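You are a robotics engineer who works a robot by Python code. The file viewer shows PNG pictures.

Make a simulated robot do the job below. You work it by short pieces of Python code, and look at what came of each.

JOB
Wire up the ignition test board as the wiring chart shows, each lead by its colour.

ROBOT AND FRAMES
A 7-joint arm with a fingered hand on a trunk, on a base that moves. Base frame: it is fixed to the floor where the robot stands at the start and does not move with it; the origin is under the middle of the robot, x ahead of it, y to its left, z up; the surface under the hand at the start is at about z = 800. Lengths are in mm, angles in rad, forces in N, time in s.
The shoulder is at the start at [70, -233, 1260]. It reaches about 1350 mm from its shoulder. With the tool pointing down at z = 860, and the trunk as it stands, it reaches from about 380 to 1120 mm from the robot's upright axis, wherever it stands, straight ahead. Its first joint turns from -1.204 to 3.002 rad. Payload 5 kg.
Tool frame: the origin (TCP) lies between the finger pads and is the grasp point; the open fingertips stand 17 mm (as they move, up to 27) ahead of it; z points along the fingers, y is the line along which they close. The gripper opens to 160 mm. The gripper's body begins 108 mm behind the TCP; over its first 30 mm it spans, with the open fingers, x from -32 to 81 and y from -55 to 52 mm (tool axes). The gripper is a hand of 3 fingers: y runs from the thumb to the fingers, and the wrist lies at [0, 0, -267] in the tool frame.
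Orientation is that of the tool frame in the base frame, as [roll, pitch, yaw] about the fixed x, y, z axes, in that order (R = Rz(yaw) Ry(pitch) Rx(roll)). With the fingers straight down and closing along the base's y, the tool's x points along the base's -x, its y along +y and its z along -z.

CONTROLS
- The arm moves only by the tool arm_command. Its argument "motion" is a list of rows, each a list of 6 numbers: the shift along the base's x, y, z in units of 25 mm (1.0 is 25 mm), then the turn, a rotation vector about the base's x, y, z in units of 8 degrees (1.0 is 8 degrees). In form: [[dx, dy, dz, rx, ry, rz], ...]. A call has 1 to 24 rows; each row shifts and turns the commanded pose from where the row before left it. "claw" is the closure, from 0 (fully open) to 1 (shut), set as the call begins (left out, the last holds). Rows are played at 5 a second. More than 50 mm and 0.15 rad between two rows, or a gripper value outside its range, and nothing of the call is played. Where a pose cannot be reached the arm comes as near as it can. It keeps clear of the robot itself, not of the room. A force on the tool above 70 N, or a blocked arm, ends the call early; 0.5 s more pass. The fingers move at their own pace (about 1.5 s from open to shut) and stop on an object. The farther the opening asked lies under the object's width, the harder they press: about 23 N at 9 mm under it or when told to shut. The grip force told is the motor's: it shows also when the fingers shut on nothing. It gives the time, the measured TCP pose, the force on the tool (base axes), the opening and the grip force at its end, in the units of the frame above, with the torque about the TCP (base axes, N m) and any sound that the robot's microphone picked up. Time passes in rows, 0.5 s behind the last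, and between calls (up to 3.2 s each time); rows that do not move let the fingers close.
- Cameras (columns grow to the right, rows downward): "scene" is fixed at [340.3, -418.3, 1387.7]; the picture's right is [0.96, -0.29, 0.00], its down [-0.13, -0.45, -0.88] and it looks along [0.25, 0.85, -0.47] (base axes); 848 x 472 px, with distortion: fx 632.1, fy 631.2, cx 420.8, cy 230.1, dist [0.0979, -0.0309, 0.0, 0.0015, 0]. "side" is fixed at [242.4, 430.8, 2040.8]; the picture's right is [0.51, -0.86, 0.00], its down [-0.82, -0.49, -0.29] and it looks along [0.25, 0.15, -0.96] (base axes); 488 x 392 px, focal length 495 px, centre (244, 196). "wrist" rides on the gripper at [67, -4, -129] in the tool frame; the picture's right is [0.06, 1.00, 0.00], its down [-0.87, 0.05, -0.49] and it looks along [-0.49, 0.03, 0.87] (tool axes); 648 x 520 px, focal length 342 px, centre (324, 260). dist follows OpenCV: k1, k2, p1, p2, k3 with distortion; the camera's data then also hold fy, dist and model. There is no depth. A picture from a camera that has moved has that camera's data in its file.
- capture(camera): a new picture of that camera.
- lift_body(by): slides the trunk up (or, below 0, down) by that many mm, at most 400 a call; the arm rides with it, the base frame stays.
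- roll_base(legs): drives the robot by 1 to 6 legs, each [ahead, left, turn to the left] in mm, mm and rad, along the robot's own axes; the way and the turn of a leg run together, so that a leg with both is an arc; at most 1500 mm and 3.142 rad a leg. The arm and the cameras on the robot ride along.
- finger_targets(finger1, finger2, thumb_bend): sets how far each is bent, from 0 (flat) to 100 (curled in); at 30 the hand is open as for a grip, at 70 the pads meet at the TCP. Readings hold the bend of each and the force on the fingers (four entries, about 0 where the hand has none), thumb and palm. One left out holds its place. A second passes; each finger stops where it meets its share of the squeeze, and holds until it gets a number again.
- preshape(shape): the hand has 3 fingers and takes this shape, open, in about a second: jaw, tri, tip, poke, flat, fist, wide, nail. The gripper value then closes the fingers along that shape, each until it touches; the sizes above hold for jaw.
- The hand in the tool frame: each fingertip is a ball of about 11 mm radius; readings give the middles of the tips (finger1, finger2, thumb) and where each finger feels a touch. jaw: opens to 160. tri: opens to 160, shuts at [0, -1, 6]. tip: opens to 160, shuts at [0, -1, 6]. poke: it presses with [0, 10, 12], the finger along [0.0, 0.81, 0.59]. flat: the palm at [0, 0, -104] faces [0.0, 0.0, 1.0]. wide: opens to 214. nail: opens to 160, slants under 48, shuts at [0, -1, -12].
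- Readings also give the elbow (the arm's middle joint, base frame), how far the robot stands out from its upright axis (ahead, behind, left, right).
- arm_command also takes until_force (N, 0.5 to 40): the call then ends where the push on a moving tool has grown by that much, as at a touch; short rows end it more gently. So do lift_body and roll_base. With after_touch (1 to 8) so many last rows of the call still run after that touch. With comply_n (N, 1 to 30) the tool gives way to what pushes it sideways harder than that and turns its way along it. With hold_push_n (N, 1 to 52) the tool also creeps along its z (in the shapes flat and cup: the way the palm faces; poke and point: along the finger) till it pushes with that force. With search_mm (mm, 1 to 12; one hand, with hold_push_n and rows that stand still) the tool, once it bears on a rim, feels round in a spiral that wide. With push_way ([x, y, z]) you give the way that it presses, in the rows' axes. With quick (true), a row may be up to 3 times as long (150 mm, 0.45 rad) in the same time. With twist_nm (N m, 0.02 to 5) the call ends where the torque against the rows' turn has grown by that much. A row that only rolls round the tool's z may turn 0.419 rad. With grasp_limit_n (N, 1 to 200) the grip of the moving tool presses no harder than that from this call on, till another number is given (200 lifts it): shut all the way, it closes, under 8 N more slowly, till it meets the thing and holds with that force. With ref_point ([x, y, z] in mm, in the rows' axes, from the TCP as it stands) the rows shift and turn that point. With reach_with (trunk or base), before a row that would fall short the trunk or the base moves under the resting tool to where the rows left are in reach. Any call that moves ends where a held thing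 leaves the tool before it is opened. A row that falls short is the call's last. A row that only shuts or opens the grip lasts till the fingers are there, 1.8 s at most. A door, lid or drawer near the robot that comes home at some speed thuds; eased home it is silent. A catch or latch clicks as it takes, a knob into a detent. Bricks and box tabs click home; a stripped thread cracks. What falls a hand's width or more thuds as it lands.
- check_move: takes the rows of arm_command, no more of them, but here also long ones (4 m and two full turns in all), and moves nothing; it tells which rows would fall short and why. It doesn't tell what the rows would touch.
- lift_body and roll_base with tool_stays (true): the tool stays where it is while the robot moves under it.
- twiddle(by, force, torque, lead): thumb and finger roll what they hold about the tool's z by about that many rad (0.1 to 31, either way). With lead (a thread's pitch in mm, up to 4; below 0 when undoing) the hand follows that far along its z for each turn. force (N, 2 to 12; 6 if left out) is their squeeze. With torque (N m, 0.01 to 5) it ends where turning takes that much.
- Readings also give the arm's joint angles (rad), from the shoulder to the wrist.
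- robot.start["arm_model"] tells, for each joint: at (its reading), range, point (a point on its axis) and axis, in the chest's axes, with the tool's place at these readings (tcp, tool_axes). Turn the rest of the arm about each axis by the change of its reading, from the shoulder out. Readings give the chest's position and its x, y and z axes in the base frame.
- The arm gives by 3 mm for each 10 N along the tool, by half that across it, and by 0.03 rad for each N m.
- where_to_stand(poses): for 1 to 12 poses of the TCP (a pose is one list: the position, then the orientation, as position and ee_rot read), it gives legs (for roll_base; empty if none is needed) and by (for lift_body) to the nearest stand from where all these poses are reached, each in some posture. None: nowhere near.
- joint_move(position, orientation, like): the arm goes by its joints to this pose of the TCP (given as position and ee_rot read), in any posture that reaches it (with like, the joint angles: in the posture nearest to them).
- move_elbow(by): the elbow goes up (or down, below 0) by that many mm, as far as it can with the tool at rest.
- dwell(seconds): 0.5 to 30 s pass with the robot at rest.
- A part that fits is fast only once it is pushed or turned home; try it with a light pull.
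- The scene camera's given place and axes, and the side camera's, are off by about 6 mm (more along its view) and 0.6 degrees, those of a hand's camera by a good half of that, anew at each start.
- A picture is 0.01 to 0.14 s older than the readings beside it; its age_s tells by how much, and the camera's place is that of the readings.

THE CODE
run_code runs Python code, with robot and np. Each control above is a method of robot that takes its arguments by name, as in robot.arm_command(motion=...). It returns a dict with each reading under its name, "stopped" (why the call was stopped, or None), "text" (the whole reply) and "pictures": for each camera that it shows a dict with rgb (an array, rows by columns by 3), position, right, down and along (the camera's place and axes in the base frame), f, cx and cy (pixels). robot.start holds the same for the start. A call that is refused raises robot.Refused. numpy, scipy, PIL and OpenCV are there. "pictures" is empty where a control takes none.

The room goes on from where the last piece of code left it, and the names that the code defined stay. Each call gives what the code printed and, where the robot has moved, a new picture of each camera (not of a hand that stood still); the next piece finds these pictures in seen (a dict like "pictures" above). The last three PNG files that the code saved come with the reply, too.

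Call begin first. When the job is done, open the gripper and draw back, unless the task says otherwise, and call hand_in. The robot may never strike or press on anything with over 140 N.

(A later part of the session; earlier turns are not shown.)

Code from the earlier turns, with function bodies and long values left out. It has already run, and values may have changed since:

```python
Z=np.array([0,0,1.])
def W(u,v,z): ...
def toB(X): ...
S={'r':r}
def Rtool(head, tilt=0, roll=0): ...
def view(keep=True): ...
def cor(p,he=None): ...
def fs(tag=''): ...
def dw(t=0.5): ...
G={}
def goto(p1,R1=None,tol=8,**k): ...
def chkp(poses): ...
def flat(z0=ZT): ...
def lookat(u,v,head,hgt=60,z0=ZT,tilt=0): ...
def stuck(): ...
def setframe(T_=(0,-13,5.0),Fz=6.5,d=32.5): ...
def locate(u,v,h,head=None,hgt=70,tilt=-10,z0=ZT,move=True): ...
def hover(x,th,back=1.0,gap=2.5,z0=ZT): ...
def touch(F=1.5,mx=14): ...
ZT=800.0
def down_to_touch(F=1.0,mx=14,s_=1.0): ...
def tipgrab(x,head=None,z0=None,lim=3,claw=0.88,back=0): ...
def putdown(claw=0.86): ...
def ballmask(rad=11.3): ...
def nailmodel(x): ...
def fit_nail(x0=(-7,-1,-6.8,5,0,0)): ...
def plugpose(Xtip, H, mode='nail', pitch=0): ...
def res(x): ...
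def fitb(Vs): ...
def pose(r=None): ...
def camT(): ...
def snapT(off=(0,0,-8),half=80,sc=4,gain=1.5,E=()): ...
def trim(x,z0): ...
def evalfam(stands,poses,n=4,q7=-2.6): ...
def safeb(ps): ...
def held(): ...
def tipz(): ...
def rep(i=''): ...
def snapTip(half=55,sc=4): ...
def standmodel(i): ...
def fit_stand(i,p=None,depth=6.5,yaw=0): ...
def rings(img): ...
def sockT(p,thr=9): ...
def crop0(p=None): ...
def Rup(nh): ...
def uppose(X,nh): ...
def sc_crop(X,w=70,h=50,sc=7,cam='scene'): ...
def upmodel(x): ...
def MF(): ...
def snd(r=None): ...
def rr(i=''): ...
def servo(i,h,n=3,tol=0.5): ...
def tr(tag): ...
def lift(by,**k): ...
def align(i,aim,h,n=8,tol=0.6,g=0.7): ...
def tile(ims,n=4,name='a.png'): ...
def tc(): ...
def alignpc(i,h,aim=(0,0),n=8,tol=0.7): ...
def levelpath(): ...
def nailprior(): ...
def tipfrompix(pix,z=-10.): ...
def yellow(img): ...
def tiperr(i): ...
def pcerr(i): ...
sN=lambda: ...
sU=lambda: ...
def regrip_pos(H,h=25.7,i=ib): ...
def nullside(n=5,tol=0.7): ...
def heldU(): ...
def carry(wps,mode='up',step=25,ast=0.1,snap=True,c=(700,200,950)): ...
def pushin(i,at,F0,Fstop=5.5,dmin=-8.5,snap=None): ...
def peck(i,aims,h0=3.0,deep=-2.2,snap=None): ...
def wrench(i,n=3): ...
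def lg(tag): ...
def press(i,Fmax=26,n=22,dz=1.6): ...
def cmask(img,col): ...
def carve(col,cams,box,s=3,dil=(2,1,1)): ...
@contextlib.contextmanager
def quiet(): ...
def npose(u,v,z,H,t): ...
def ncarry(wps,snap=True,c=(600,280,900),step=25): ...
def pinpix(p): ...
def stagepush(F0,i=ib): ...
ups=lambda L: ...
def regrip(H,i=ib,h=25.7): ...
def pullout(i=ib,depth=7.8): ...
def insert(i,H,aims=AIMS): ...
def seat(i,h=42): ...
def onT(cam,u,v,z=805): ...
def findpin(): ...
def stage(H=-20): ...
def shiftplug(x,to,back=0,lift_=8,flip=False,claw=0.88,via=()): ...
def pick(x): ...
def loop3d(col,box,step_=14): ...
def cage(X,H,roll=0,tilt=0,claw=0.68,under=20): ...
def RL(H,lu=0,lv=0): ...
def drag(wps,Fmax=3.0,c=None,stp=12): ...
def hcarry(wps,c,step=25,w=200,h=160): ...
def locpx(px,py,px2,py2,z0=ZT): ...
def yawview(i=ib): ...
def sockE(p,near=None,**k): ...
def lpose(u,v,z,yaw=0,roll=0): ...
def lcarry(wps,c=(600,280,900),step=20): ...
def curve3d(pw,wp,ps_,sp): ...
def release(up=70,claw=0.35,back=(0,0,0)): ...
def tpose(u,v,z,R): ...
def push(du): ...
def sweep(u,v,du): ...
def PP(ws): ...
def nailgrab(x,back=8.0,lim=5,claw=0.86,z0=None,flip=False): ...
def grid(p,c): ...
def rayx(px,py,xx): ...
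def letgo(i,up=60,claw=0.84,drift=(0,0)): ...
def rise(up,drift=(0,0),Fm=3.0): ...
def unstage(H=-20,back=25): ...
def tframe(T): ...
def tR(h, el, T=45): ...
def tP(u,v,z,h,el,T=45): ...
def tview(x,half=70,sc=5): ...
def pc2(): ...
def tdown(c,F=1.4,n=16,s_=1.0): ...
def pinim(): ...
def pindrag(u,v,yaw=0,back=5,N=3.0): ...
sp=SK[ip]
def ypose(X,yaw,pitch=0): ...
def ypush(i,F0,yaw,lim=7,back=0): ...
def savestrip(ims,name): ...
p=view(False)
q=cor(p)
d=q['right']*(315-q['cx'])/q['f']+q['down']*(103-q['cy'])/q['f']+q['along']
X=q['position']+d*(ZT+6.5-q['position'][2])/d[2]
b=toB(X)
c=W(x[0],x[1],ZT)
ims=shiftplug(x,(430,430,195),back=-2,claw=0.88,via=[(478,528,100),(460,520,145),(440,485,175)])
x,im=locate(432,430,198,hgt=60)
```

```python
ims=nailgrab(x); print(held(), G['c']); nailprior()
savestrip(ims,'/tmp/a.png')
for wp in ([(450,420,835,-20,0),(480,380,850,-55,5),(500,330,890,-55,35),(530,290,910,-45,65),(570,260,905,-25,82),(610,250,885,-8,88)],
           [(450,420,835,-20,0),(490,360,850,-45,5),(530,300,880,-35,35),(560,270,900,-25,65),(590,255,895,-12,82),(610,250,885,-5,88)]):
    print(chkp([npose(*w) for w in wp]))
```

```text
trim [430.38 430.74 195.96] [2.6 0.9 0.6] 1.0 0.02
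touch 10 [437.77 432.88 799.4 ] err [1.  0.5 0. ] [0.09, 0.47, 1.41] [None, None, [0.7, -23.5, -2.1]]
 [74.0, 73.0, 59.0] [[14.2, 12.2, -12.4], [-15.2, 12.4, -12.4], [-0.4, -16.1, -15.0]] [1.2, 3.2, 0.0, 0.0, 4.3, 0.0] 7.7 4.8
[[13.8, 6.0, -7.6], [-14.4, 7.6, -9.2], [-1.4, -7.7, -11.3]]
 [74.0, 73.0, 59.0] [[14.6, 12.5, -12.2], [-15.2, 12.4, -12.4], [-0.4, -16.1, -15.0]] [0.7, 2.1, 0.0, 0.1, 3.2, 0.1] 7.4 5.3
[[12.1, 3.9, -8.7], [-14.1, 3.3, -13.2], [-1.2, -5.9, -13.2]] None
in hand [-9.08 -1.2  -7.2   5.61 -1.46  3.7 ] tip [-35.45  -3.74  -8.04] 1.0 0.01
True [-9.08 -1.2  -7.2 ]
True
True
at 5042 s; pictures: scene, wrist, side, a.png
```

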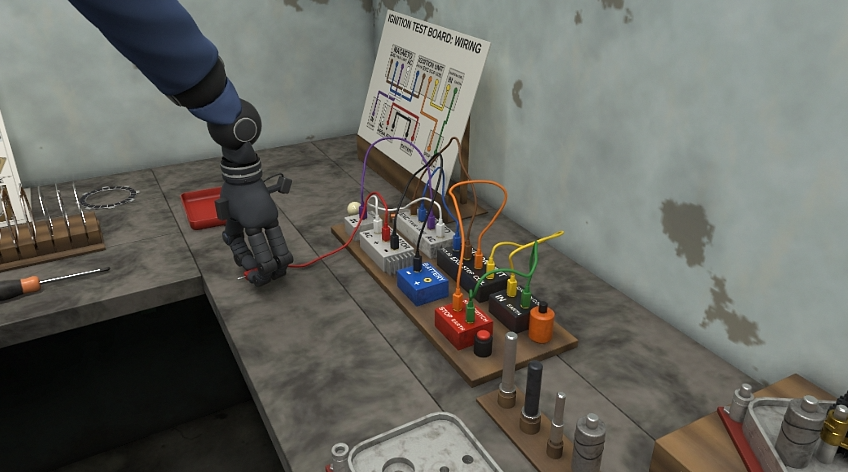

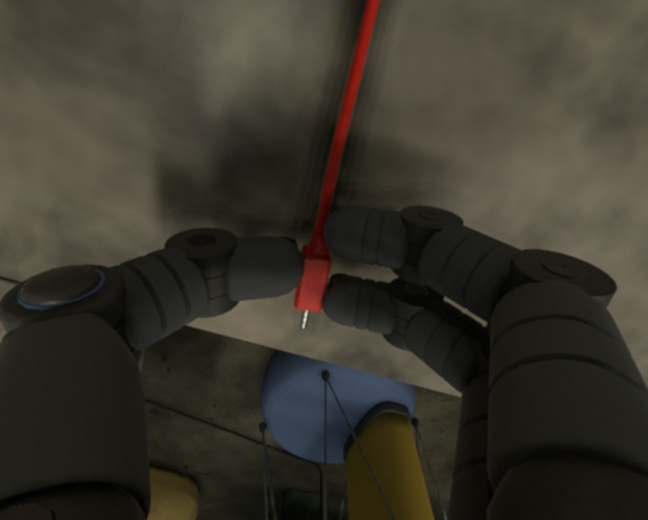

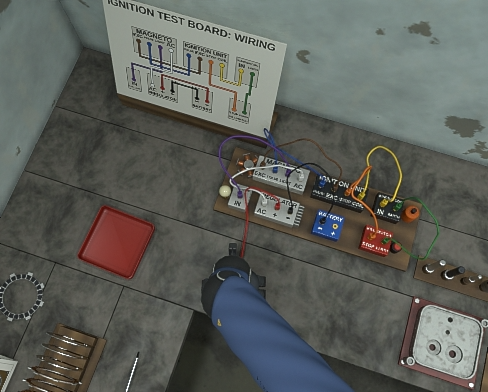

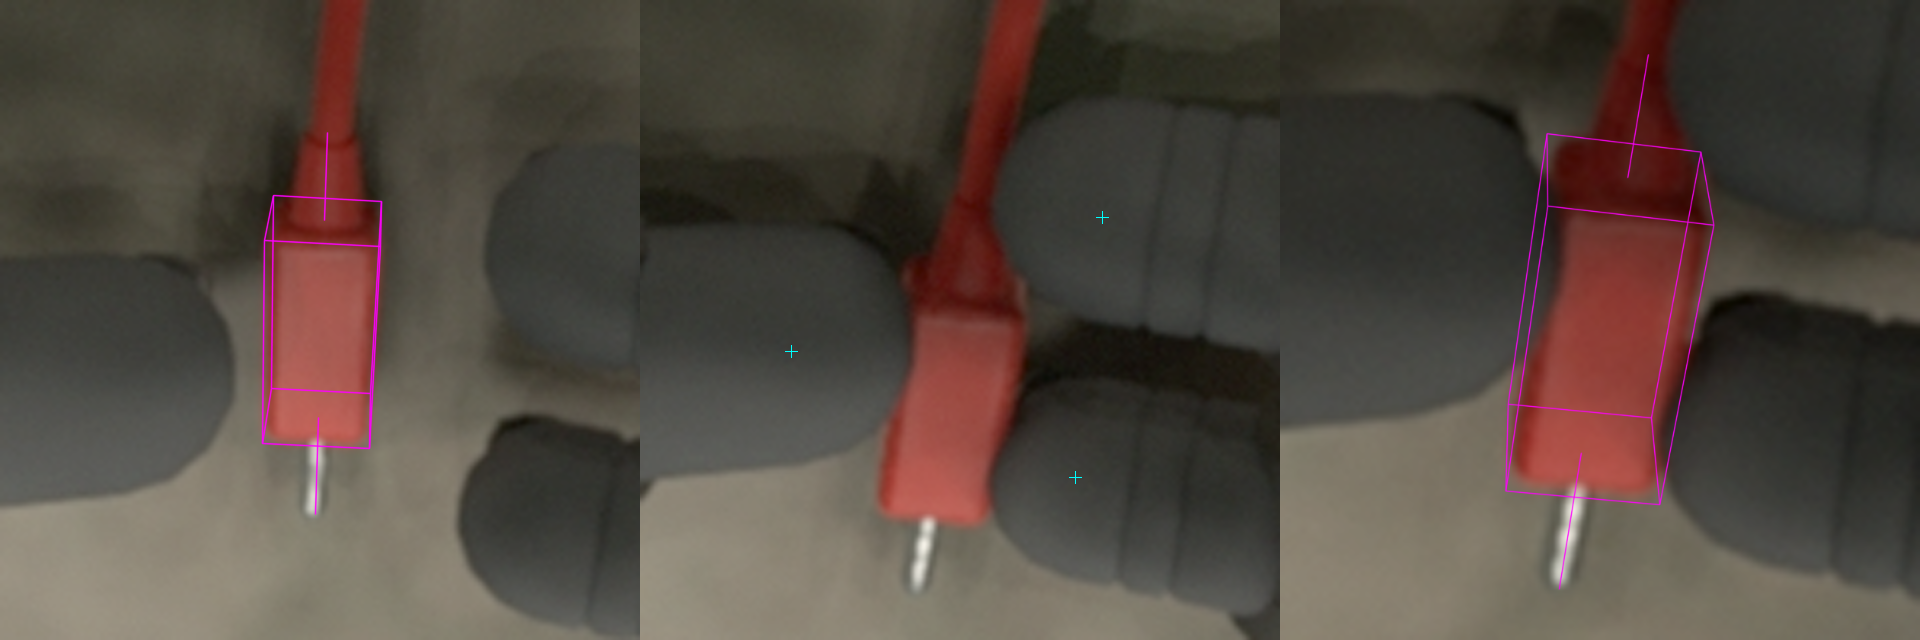

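```python
ims=[];ims2=[]
for w in [(420,410,840,-15,0),(450,370,860,-50,5),(470,320,890,-52,30)]:
    ims2+=ncarry([w],step=15); ims.append(snapT())
savestrip(ims,'/tmp/a.png'); savestrip(ims2,'/tmp/b.png'); print(MF()); fs()
```

```text
[0.26 0.25 0.2 ]
 [74.0, 73.0, 59.0] [[14.5, 11.3, -11.8], [-15.2, 12.4, -12.4], [-0.4, -16.1, -15.0]] [0.7, 2.1, 0.1, 0.0, 2.8, 0.1] 7.2 4.8
at 5047 s; pictures: scene, wrist, side, a.png, b.png
```

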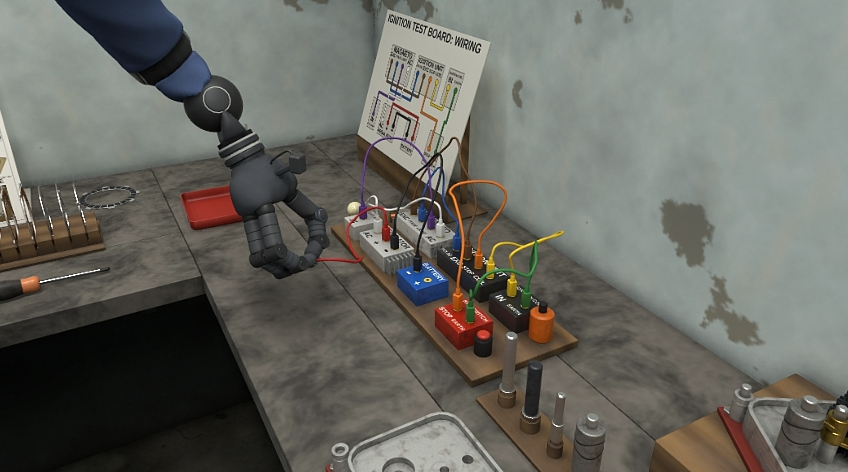

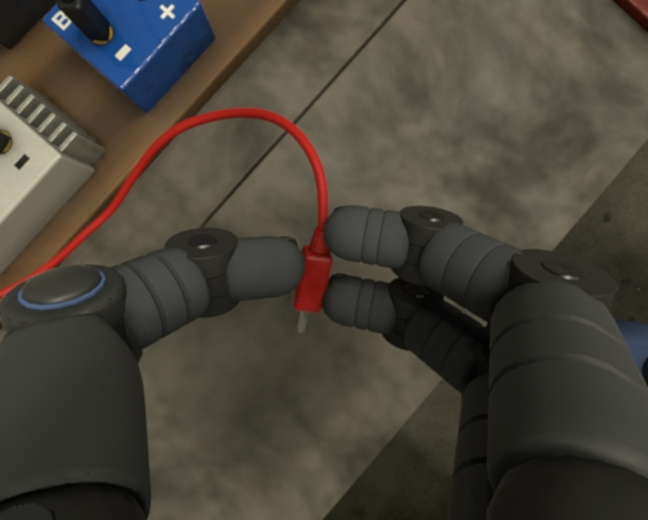

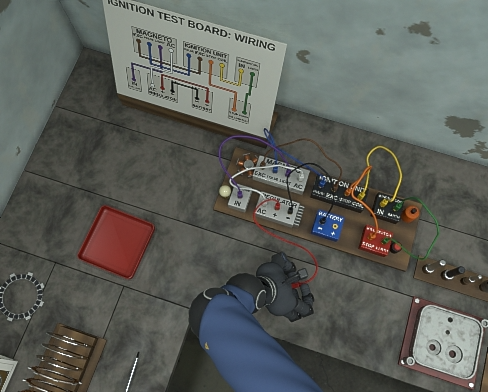

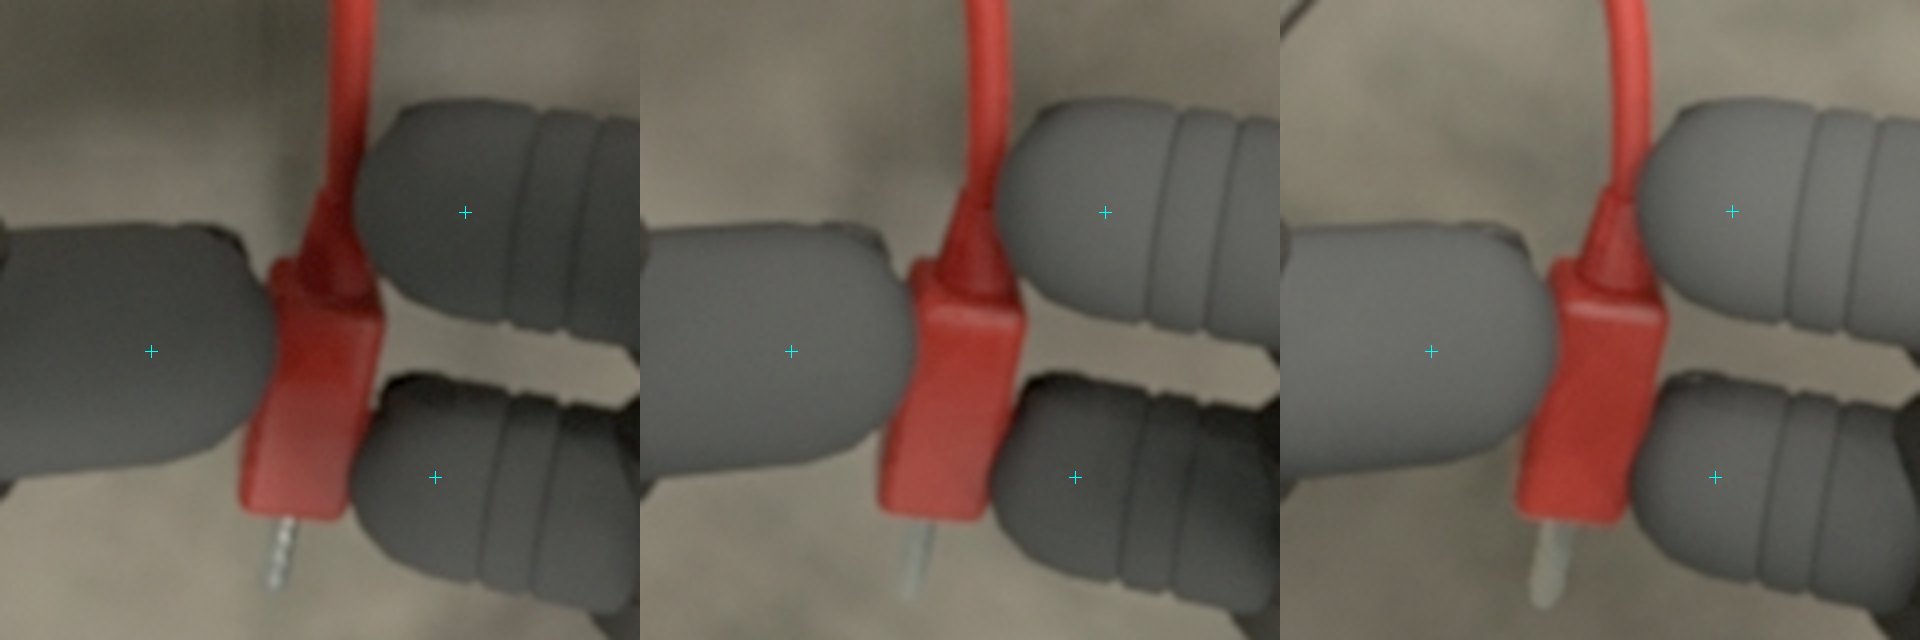

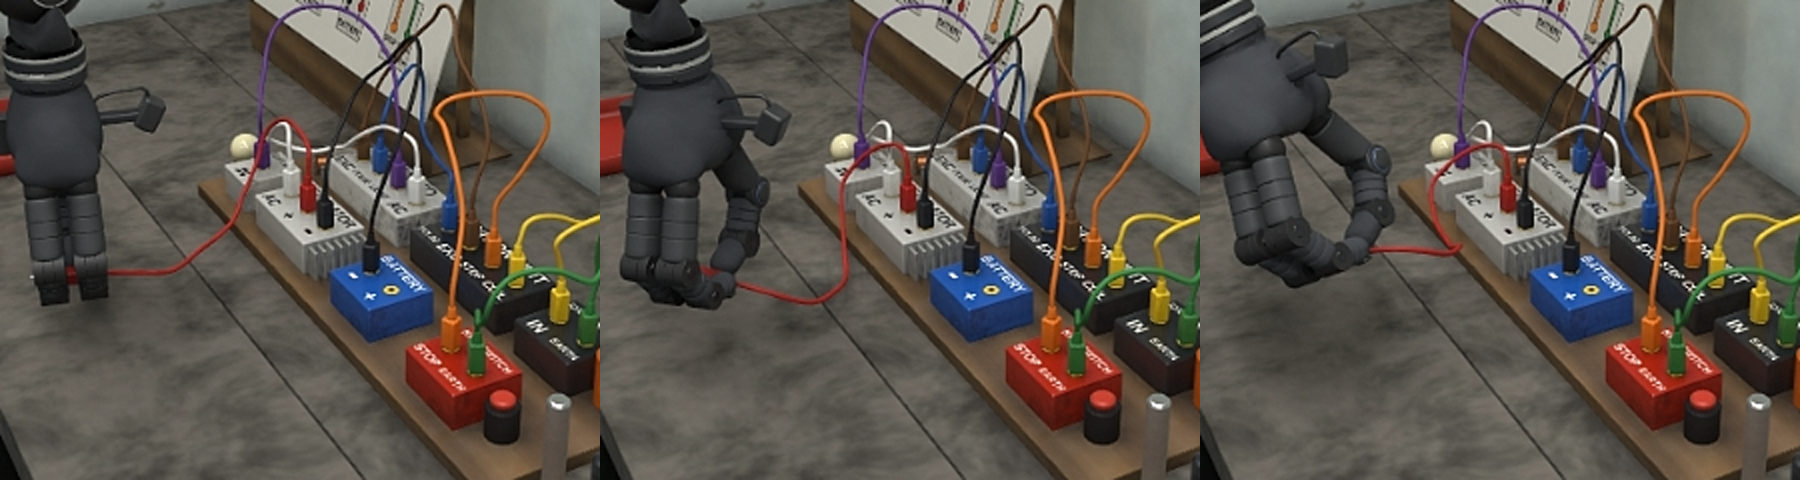

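```python
ims=[];ims2=[]
for w in [(485,270,925,-48,52),(520,235,935,-42,70),(550,225,930,-35,82)]:
    ims2+=ncarry([w],step=15); ims.append(snapT())
savestrip(ims,'/tmp/a.png'); savestrip(ims2,'/tmp/b.png'); print(MF()); fs()
```

```text
[-0.1   0.02 -0.3 ]
 [74.0, 73.0, 59.0] [[14.5, 11.3, -11.8], [-15.2, 12.4, -12.4], [-0.4, -16.1, -15.0]] [0.6, 2.2, 0.1, 0.1, 2.6, 0.0] 7.1 5.1
at 5051 s; pictures: scene, wrist, side, a.png, b.png
```

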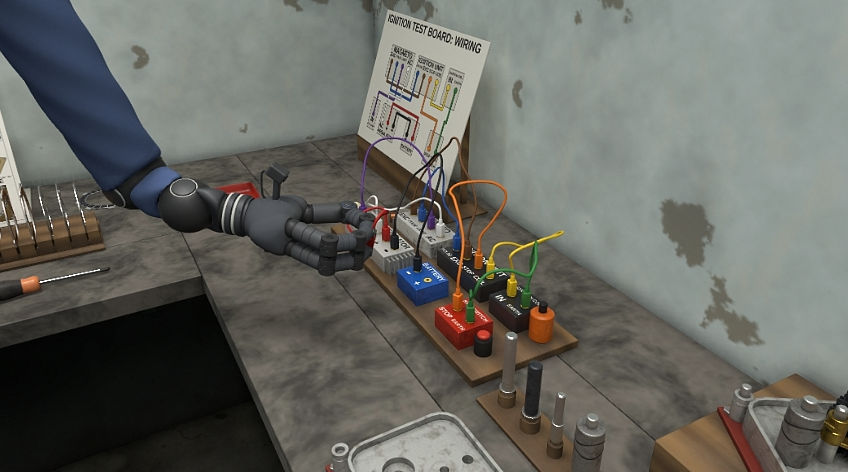

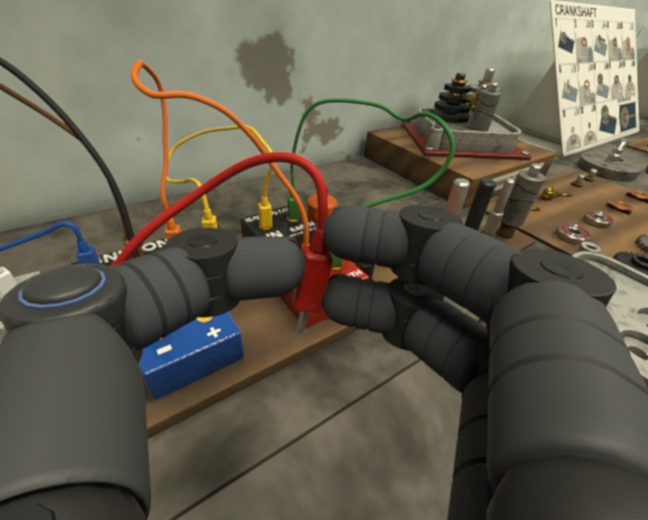

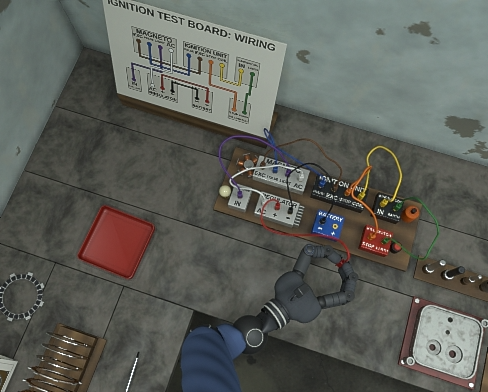

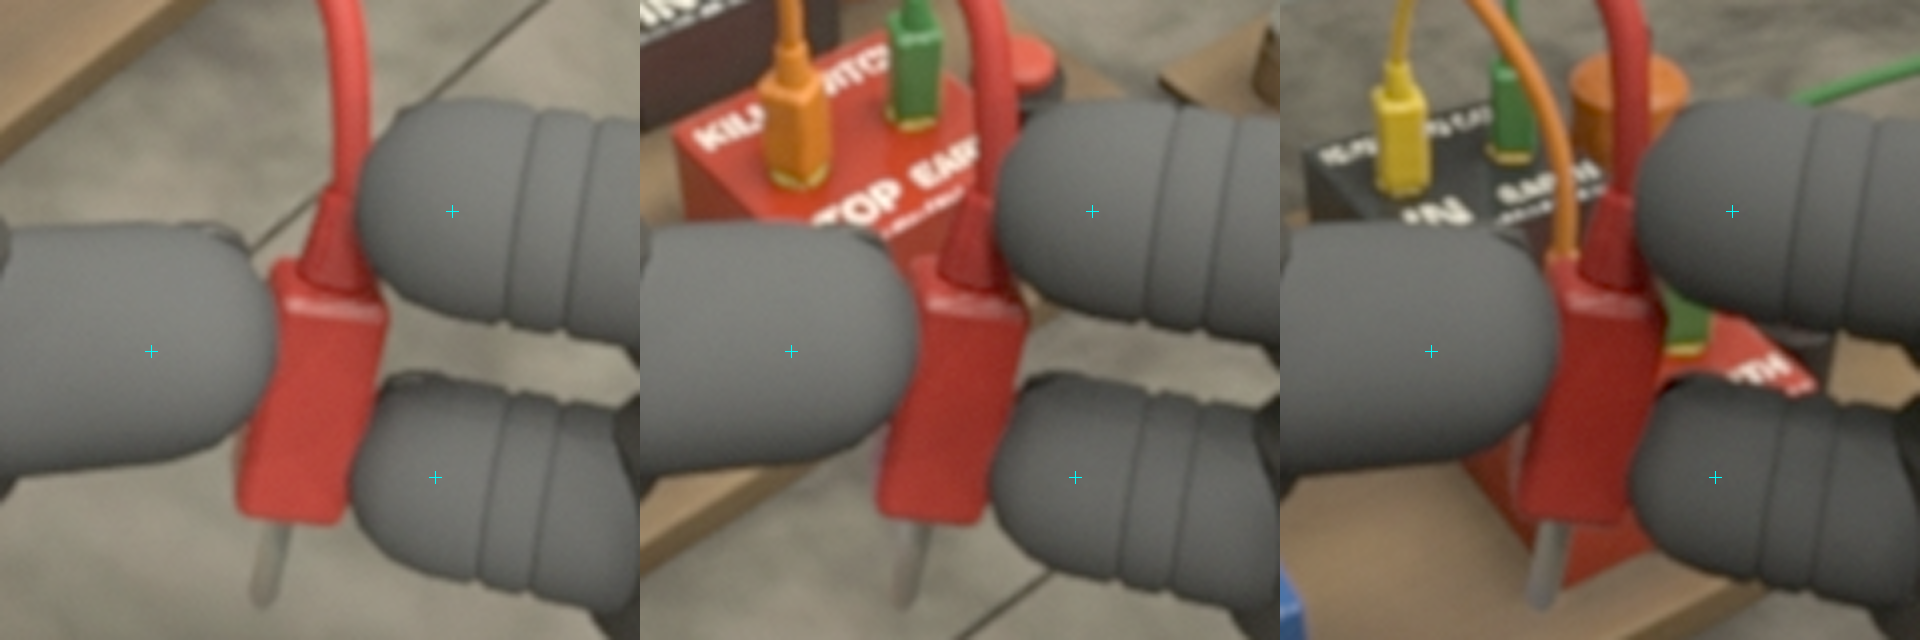

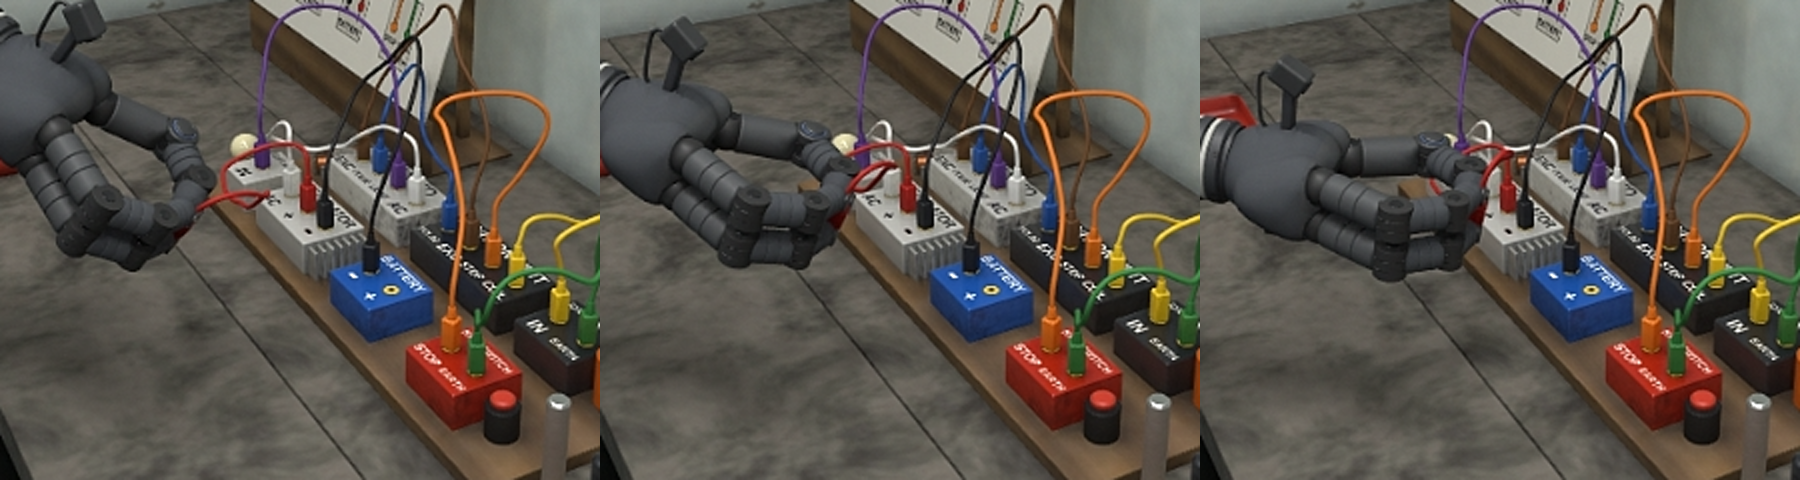

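```python
ims=[];ims2=[]
for w in [(550,245,990,-25,80),(560,265,1050,-20,78)]:
    ims2+=ncarry([w],step=15,c=(610,300,970)); ims.append(snapT()); print(MF())
savestrip(ims,'/tmp/a.png'); savestrip(ims2,'/tmp/b.png'); fs()
```

```text
[ 0.33 -0.38  0.3 ]
[-0.19  0.55  0.6 ]
 [74.0, 73.0, 59.0] [[14.5, 11.3, -11.8], [-15.2, 12.4, -12.4], [-0.4, -16.1, -15.0]] [0.6, 2.1, 0.0, 0.0, 2.6, 0.1] 7.1 4.5
at 5054 s; pictures: scene, wrist, side, a.png, b.png
```

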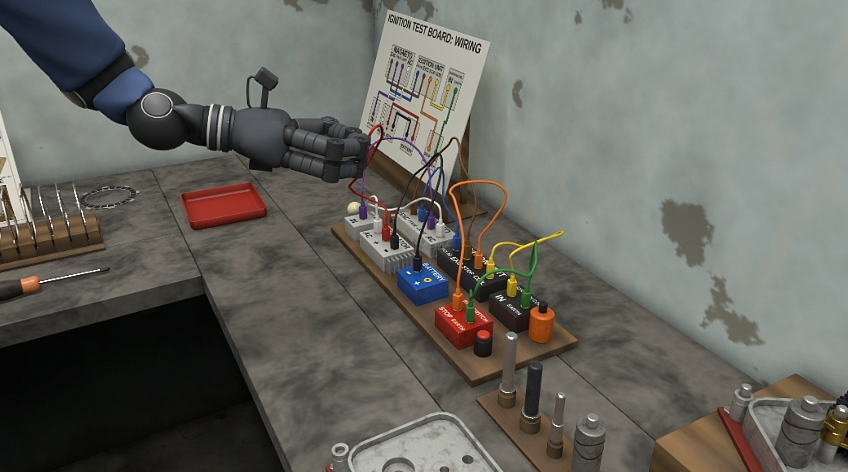

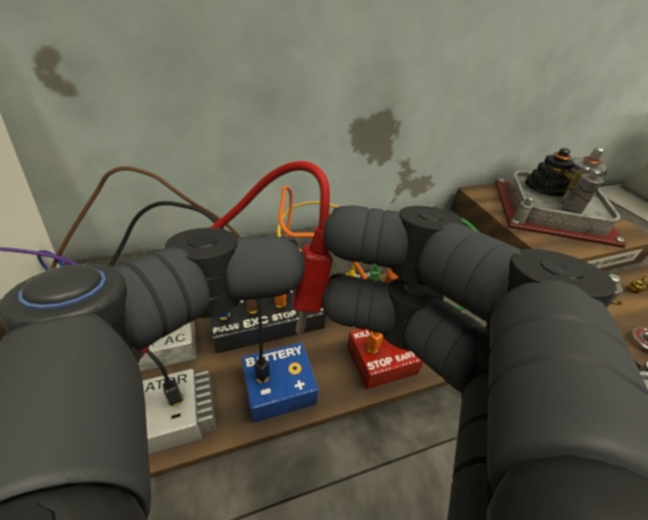

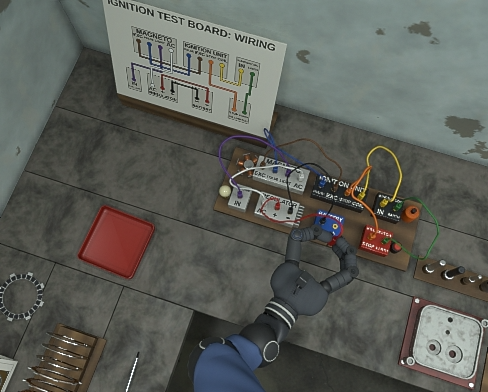

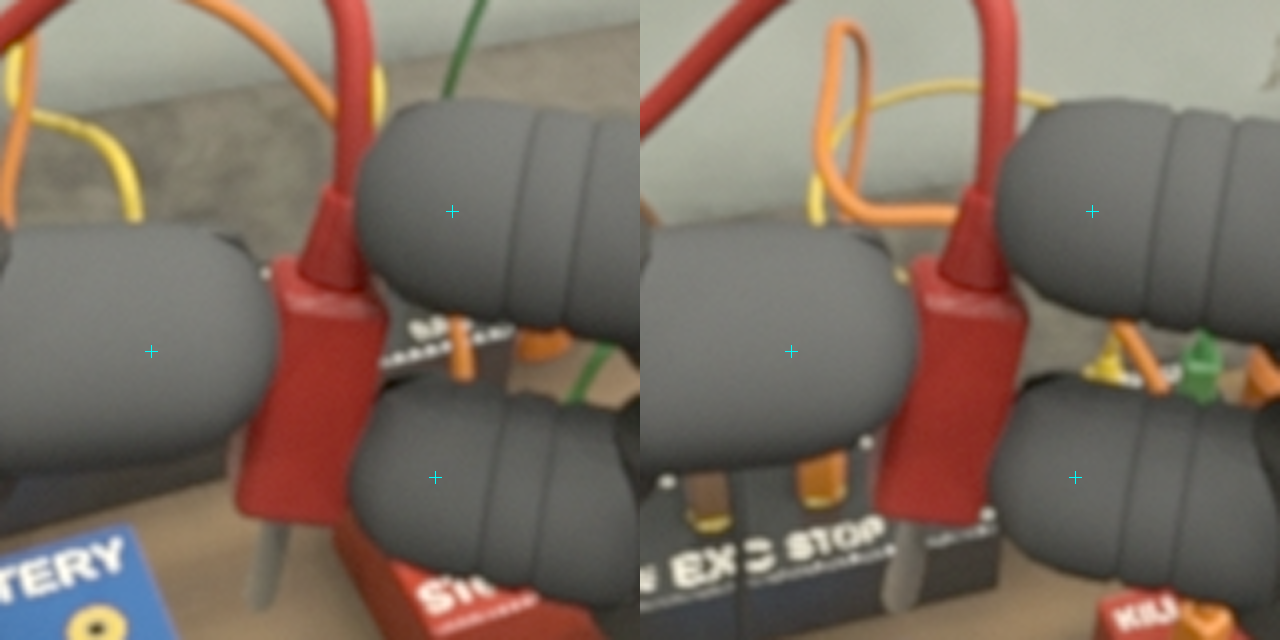

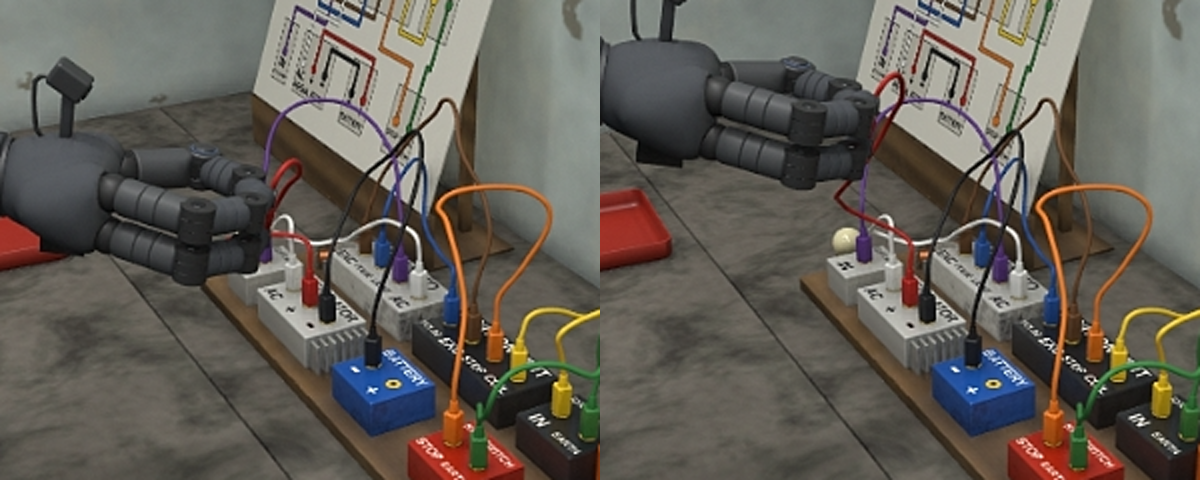

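```python
ims=[]
for w in [(560,200,1020,-15,22),(558,150,990,-15,40),(555,115,965,-15,48)]:
    a=lcarry([w],c=(610,260,950),step=15); ims.append(a[1]); dw(0.5); print(MF())
    if np.linalg.norm(MF())>1.2: break
savestrip(ims,'/tmp/b.png'); savestrip([snapT()],'/tmp/a.png'); fs()
```

```text
[-0.12  0.1  -0.29]
[ 0.02  0.2  -0.51]
[ 0.35  0.26 -0.32]
 [74.0, 73.0, 59.0] [[14.5, 12.3, -13.0], [-15.2, 12.4, -12.4], [-0.4, -16.1, -15.0]] [0.6, 2.1, 0.0, 0.0, 2.7, 0.0] 7.1 4.7
at 5060 s; pictures: scene, wrist, side, b.png, a.png
```

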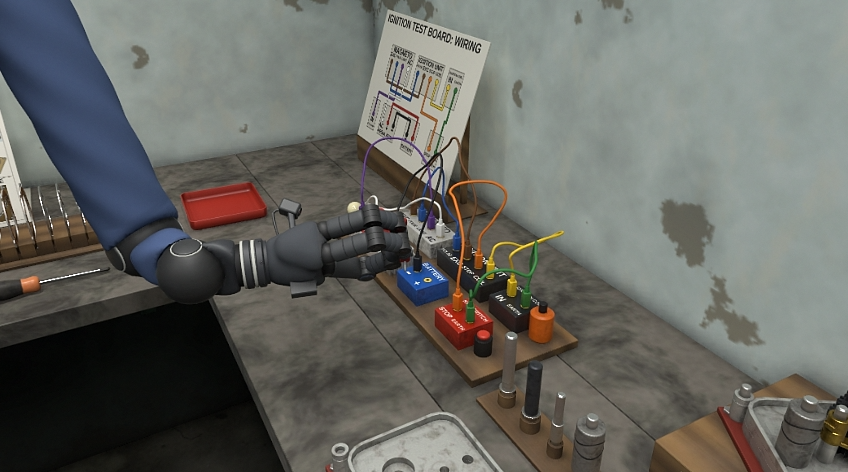

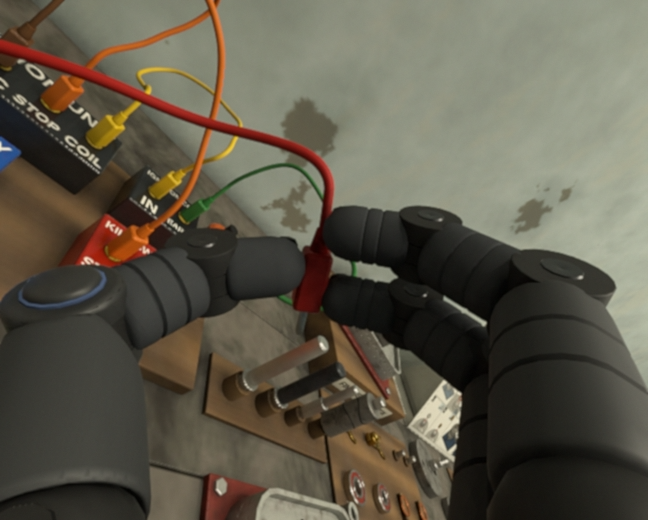

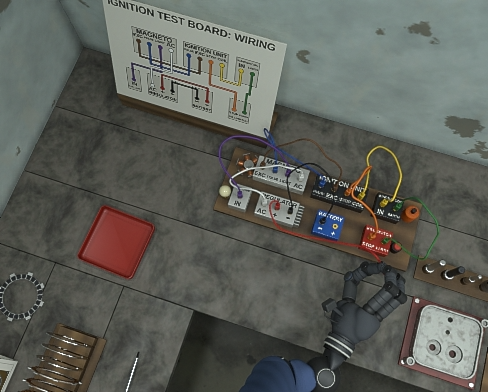

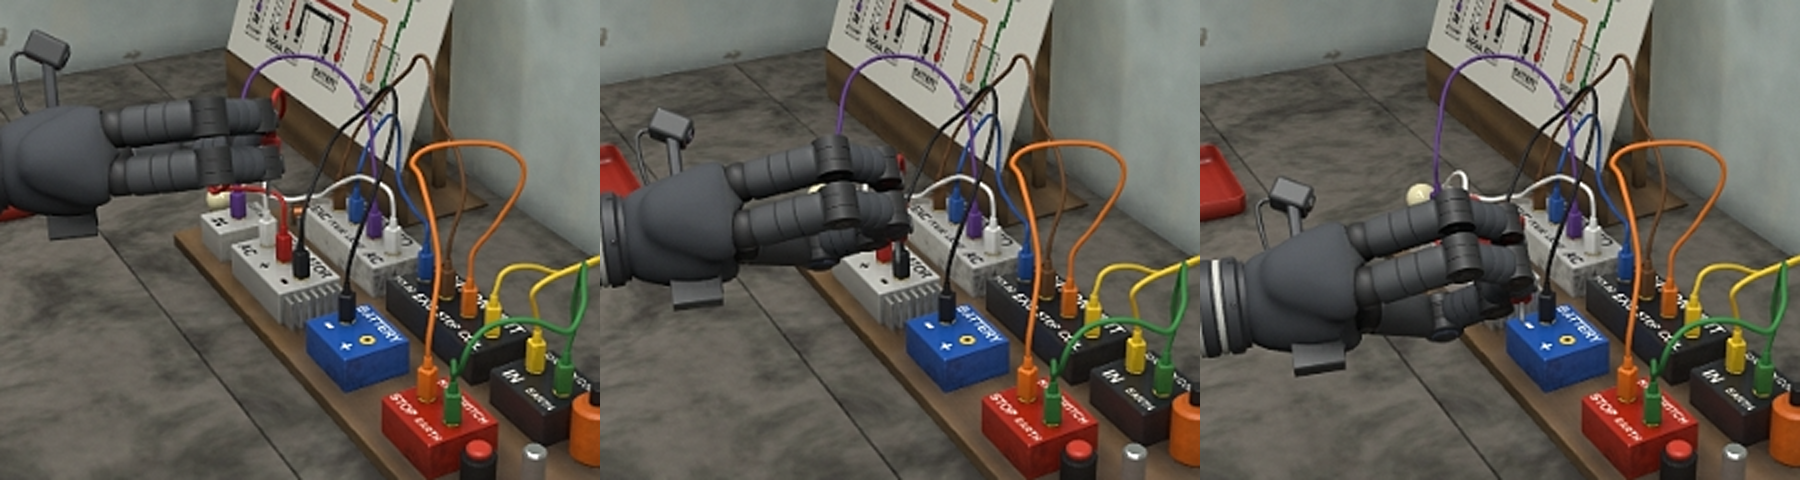

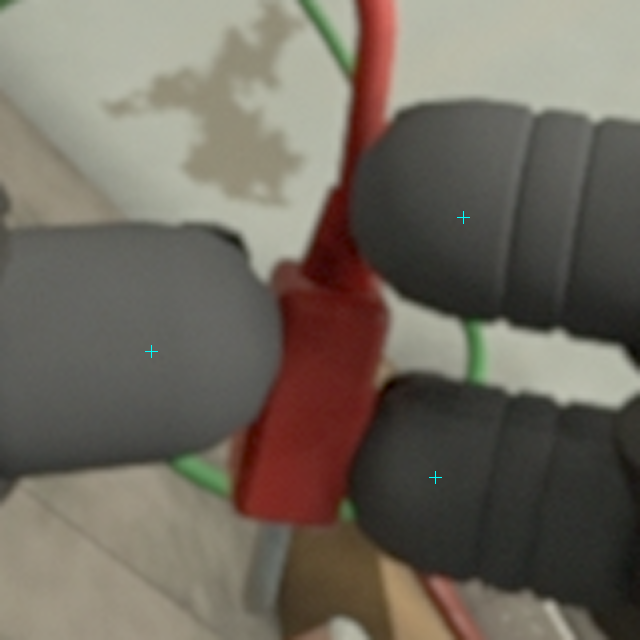

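```python
ims=[]
for w in [(575,170,955,-8,38),(595,215,925,0,22),(610,240,890,5,10)]:
    a=lcarry([w],c=(620,290,920),step=15); ims.append(a[1]); dw(0.5); print(MF())
    if np.linalg.norm(MF())>1.2: break
savestrip(ims,'/tmp/b.png'); savestrip([snapT()],'/tmp/a.png'); fs()
```

```text
[-0.32 -0.05 -0.13]
[ 0.31 -0.41  0.08]
[ 0.24  0.18 -0.25]
 [74.0, 73.0, 59.0] [[14.9, 11.0, -11.7], [-15.2, 12.4, -12.4], [-0.4, -16.1, -15.0]] [0.7, 2.1, 0.0, 0.0, 2.7, 0.1] 7.2 5.1
at 5066 s; pictures: scene, wrist, side, b.png, a.png
```

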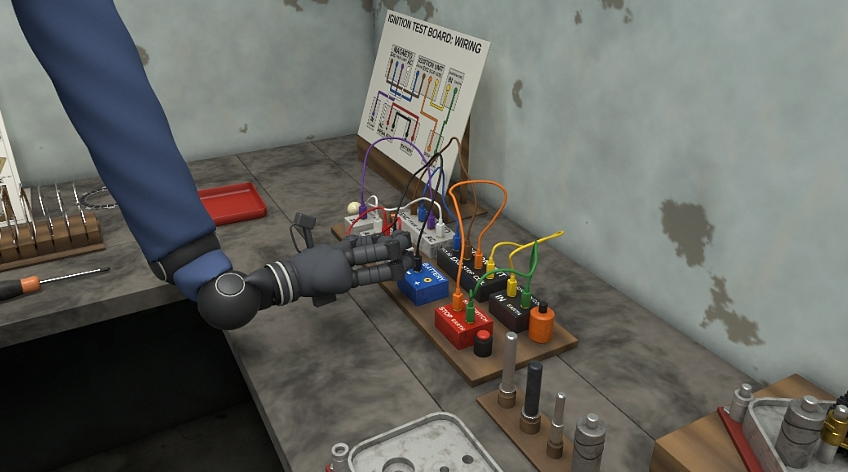

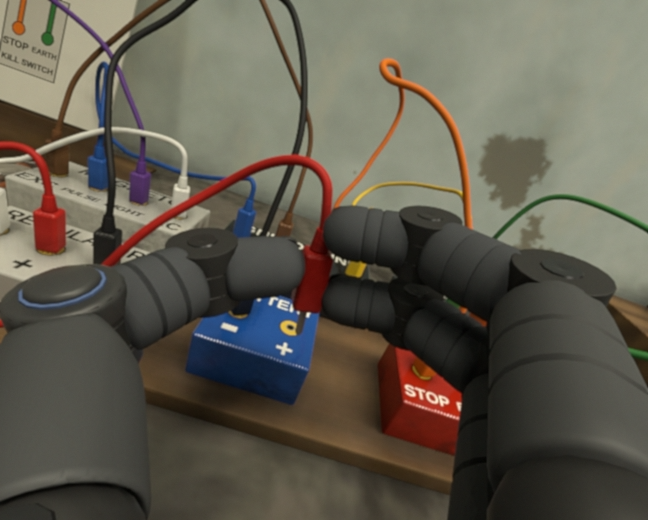

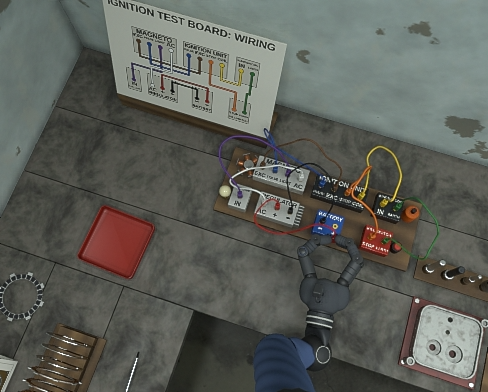

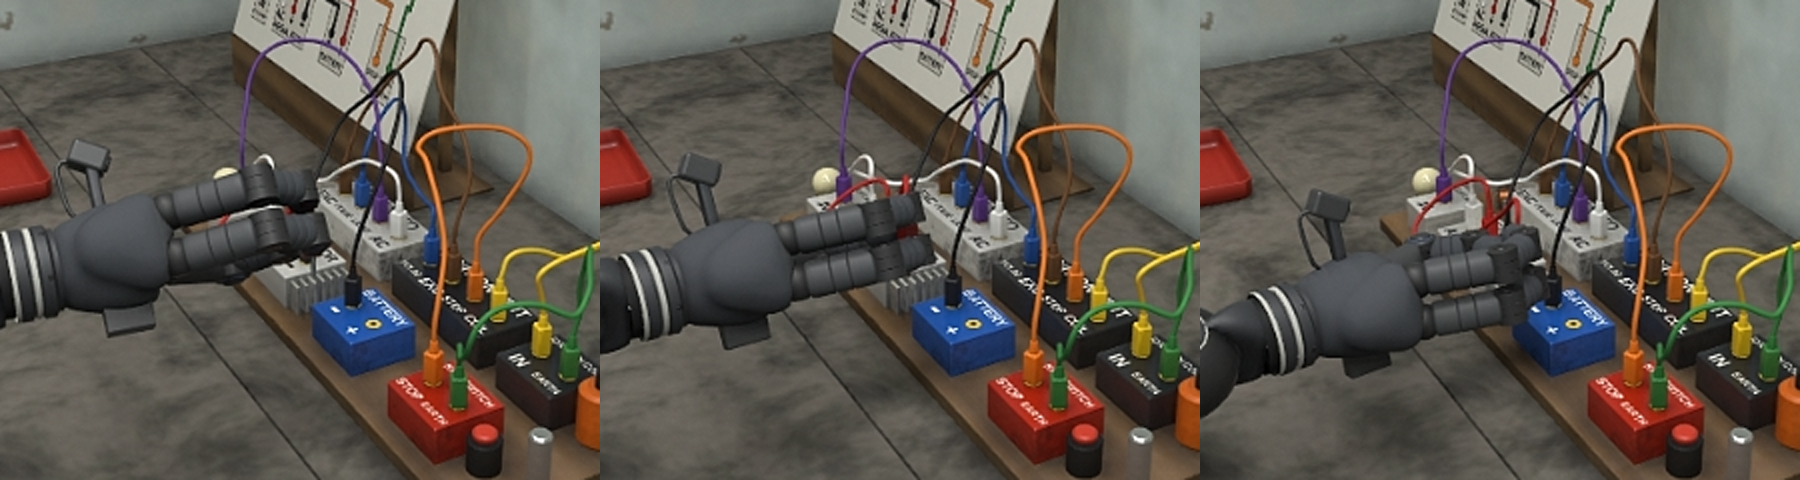

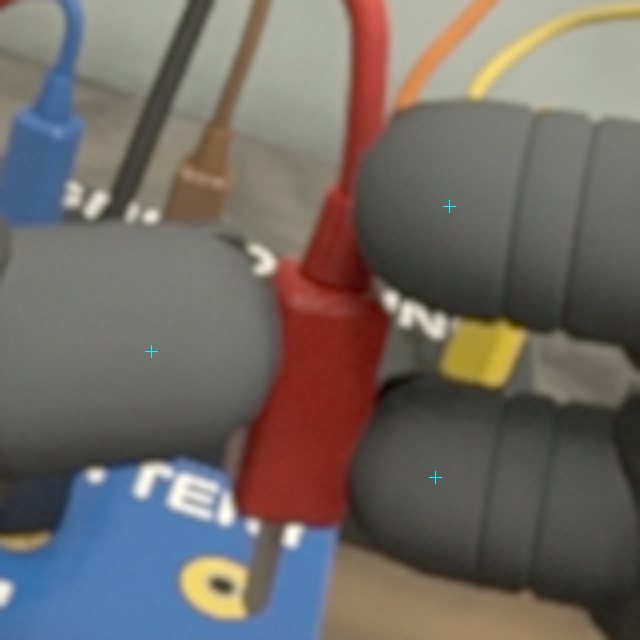

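```python
ims=lcarry([(628,256,860,4,0)],step=12)
im=findpin(); savestrip([im,sN()],'/tmp/a.png'); print(MF(), S['r']['joint angles'])
```

```text
pin [298.03 331.8 ] 23.25 pitch 8.6 [-36.56  -5.88 -11.09]
[ 0.17 -0.15  0.02] [-0.468, 2.192, -0.922, 1.963, -1.082, -1.295, -0.679]
at 5067 s; pictures: scene, wrist, side, a.png
```

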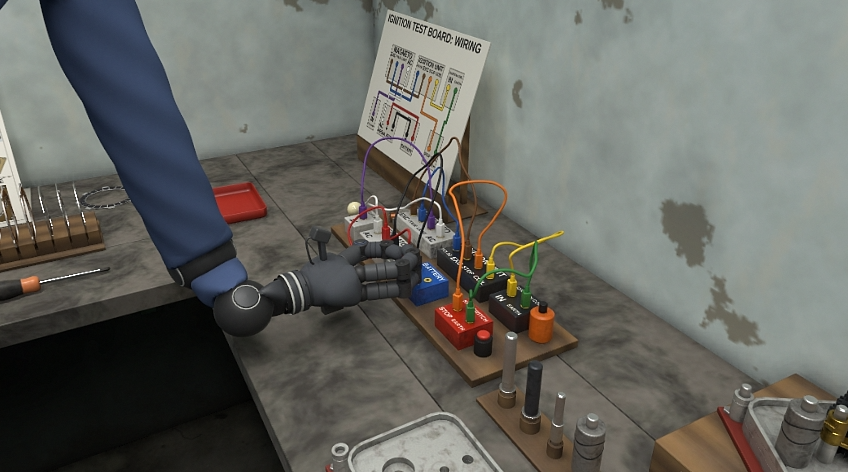

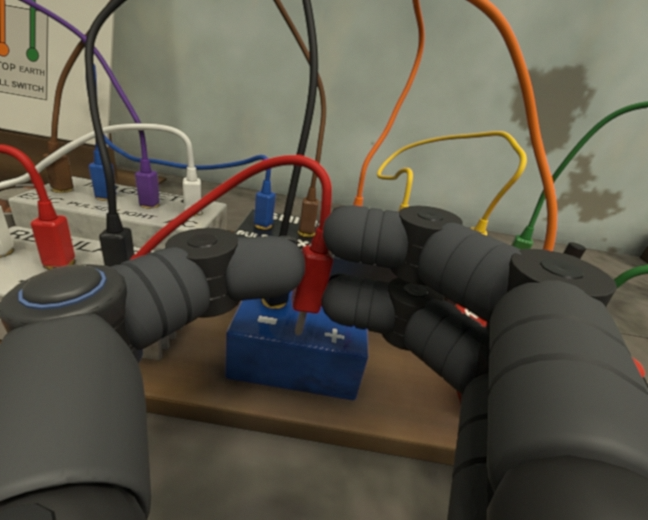

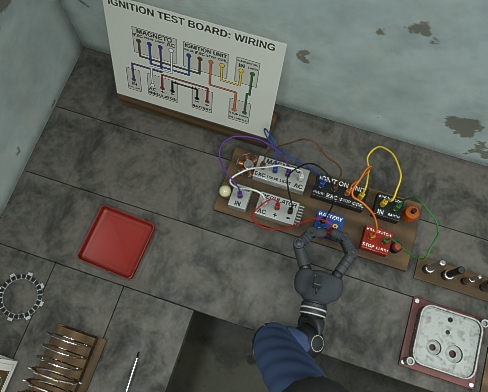

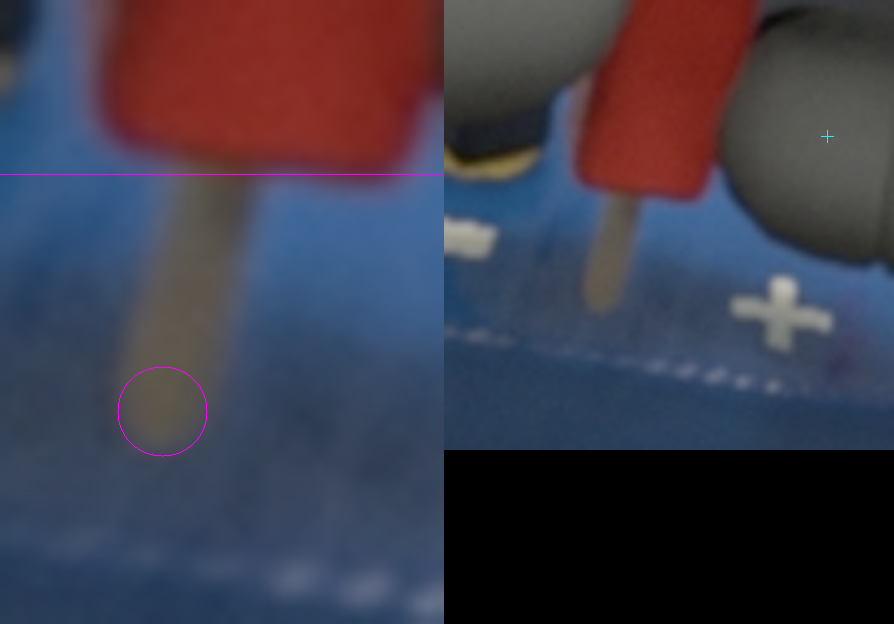

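```python
G['a']=np.array([-np.cos(np.radians(8)),-np.sin(np.radians(8)),0]); print(tipfrompix((298.0,331.3),-12.0))
print(chkp([lpose(636,255,858,12,0),lpose(647,254,853,20,0),ypose(sp+5*Z,22,7),ypose(sp-9*Z,22,7)]))
goto(*lpose(636,255,858,12,0),step=10,ast=0.06)
ims=pindrag(647,254,yaw=20,back=5)
savestrip(ims,'/tmp/a.png')
```

```text
[-35.46  -5.95 -12.  ]
True
down [646.3 254.9 844.3] [ 0.5 -0.6  3.3]
[646.  255.3 844.9] [0.7 0.1 1.7] None
[644.6 253.8 845.5] [ 1.1 -0.6  2.9] None
[644.  253.7 845.2] [ 0.6 -0.1  3.2] None
[644.  252.9 845.1] [ 0.9 -0.2  0.7] None
[643.1 252.  845.1] [0.7 0.6 2.3] None
 [74.0, 74.0, 59.0] [[16.0, 12.5, -11.5], [-15.2, 12.4, -12.4], [-0.4, -16.1, -15.0]] [1.0, 2.8, 0.0, 0.0, 3.6, 0.0] 6.6 5.2
[[13.1, 5.2, -5.0], [-14.1, 3.8, -13.1], [-2.8, -5.3, -10.1]]
at 5083 s; pictures: scene, wrist, side, a.png
```

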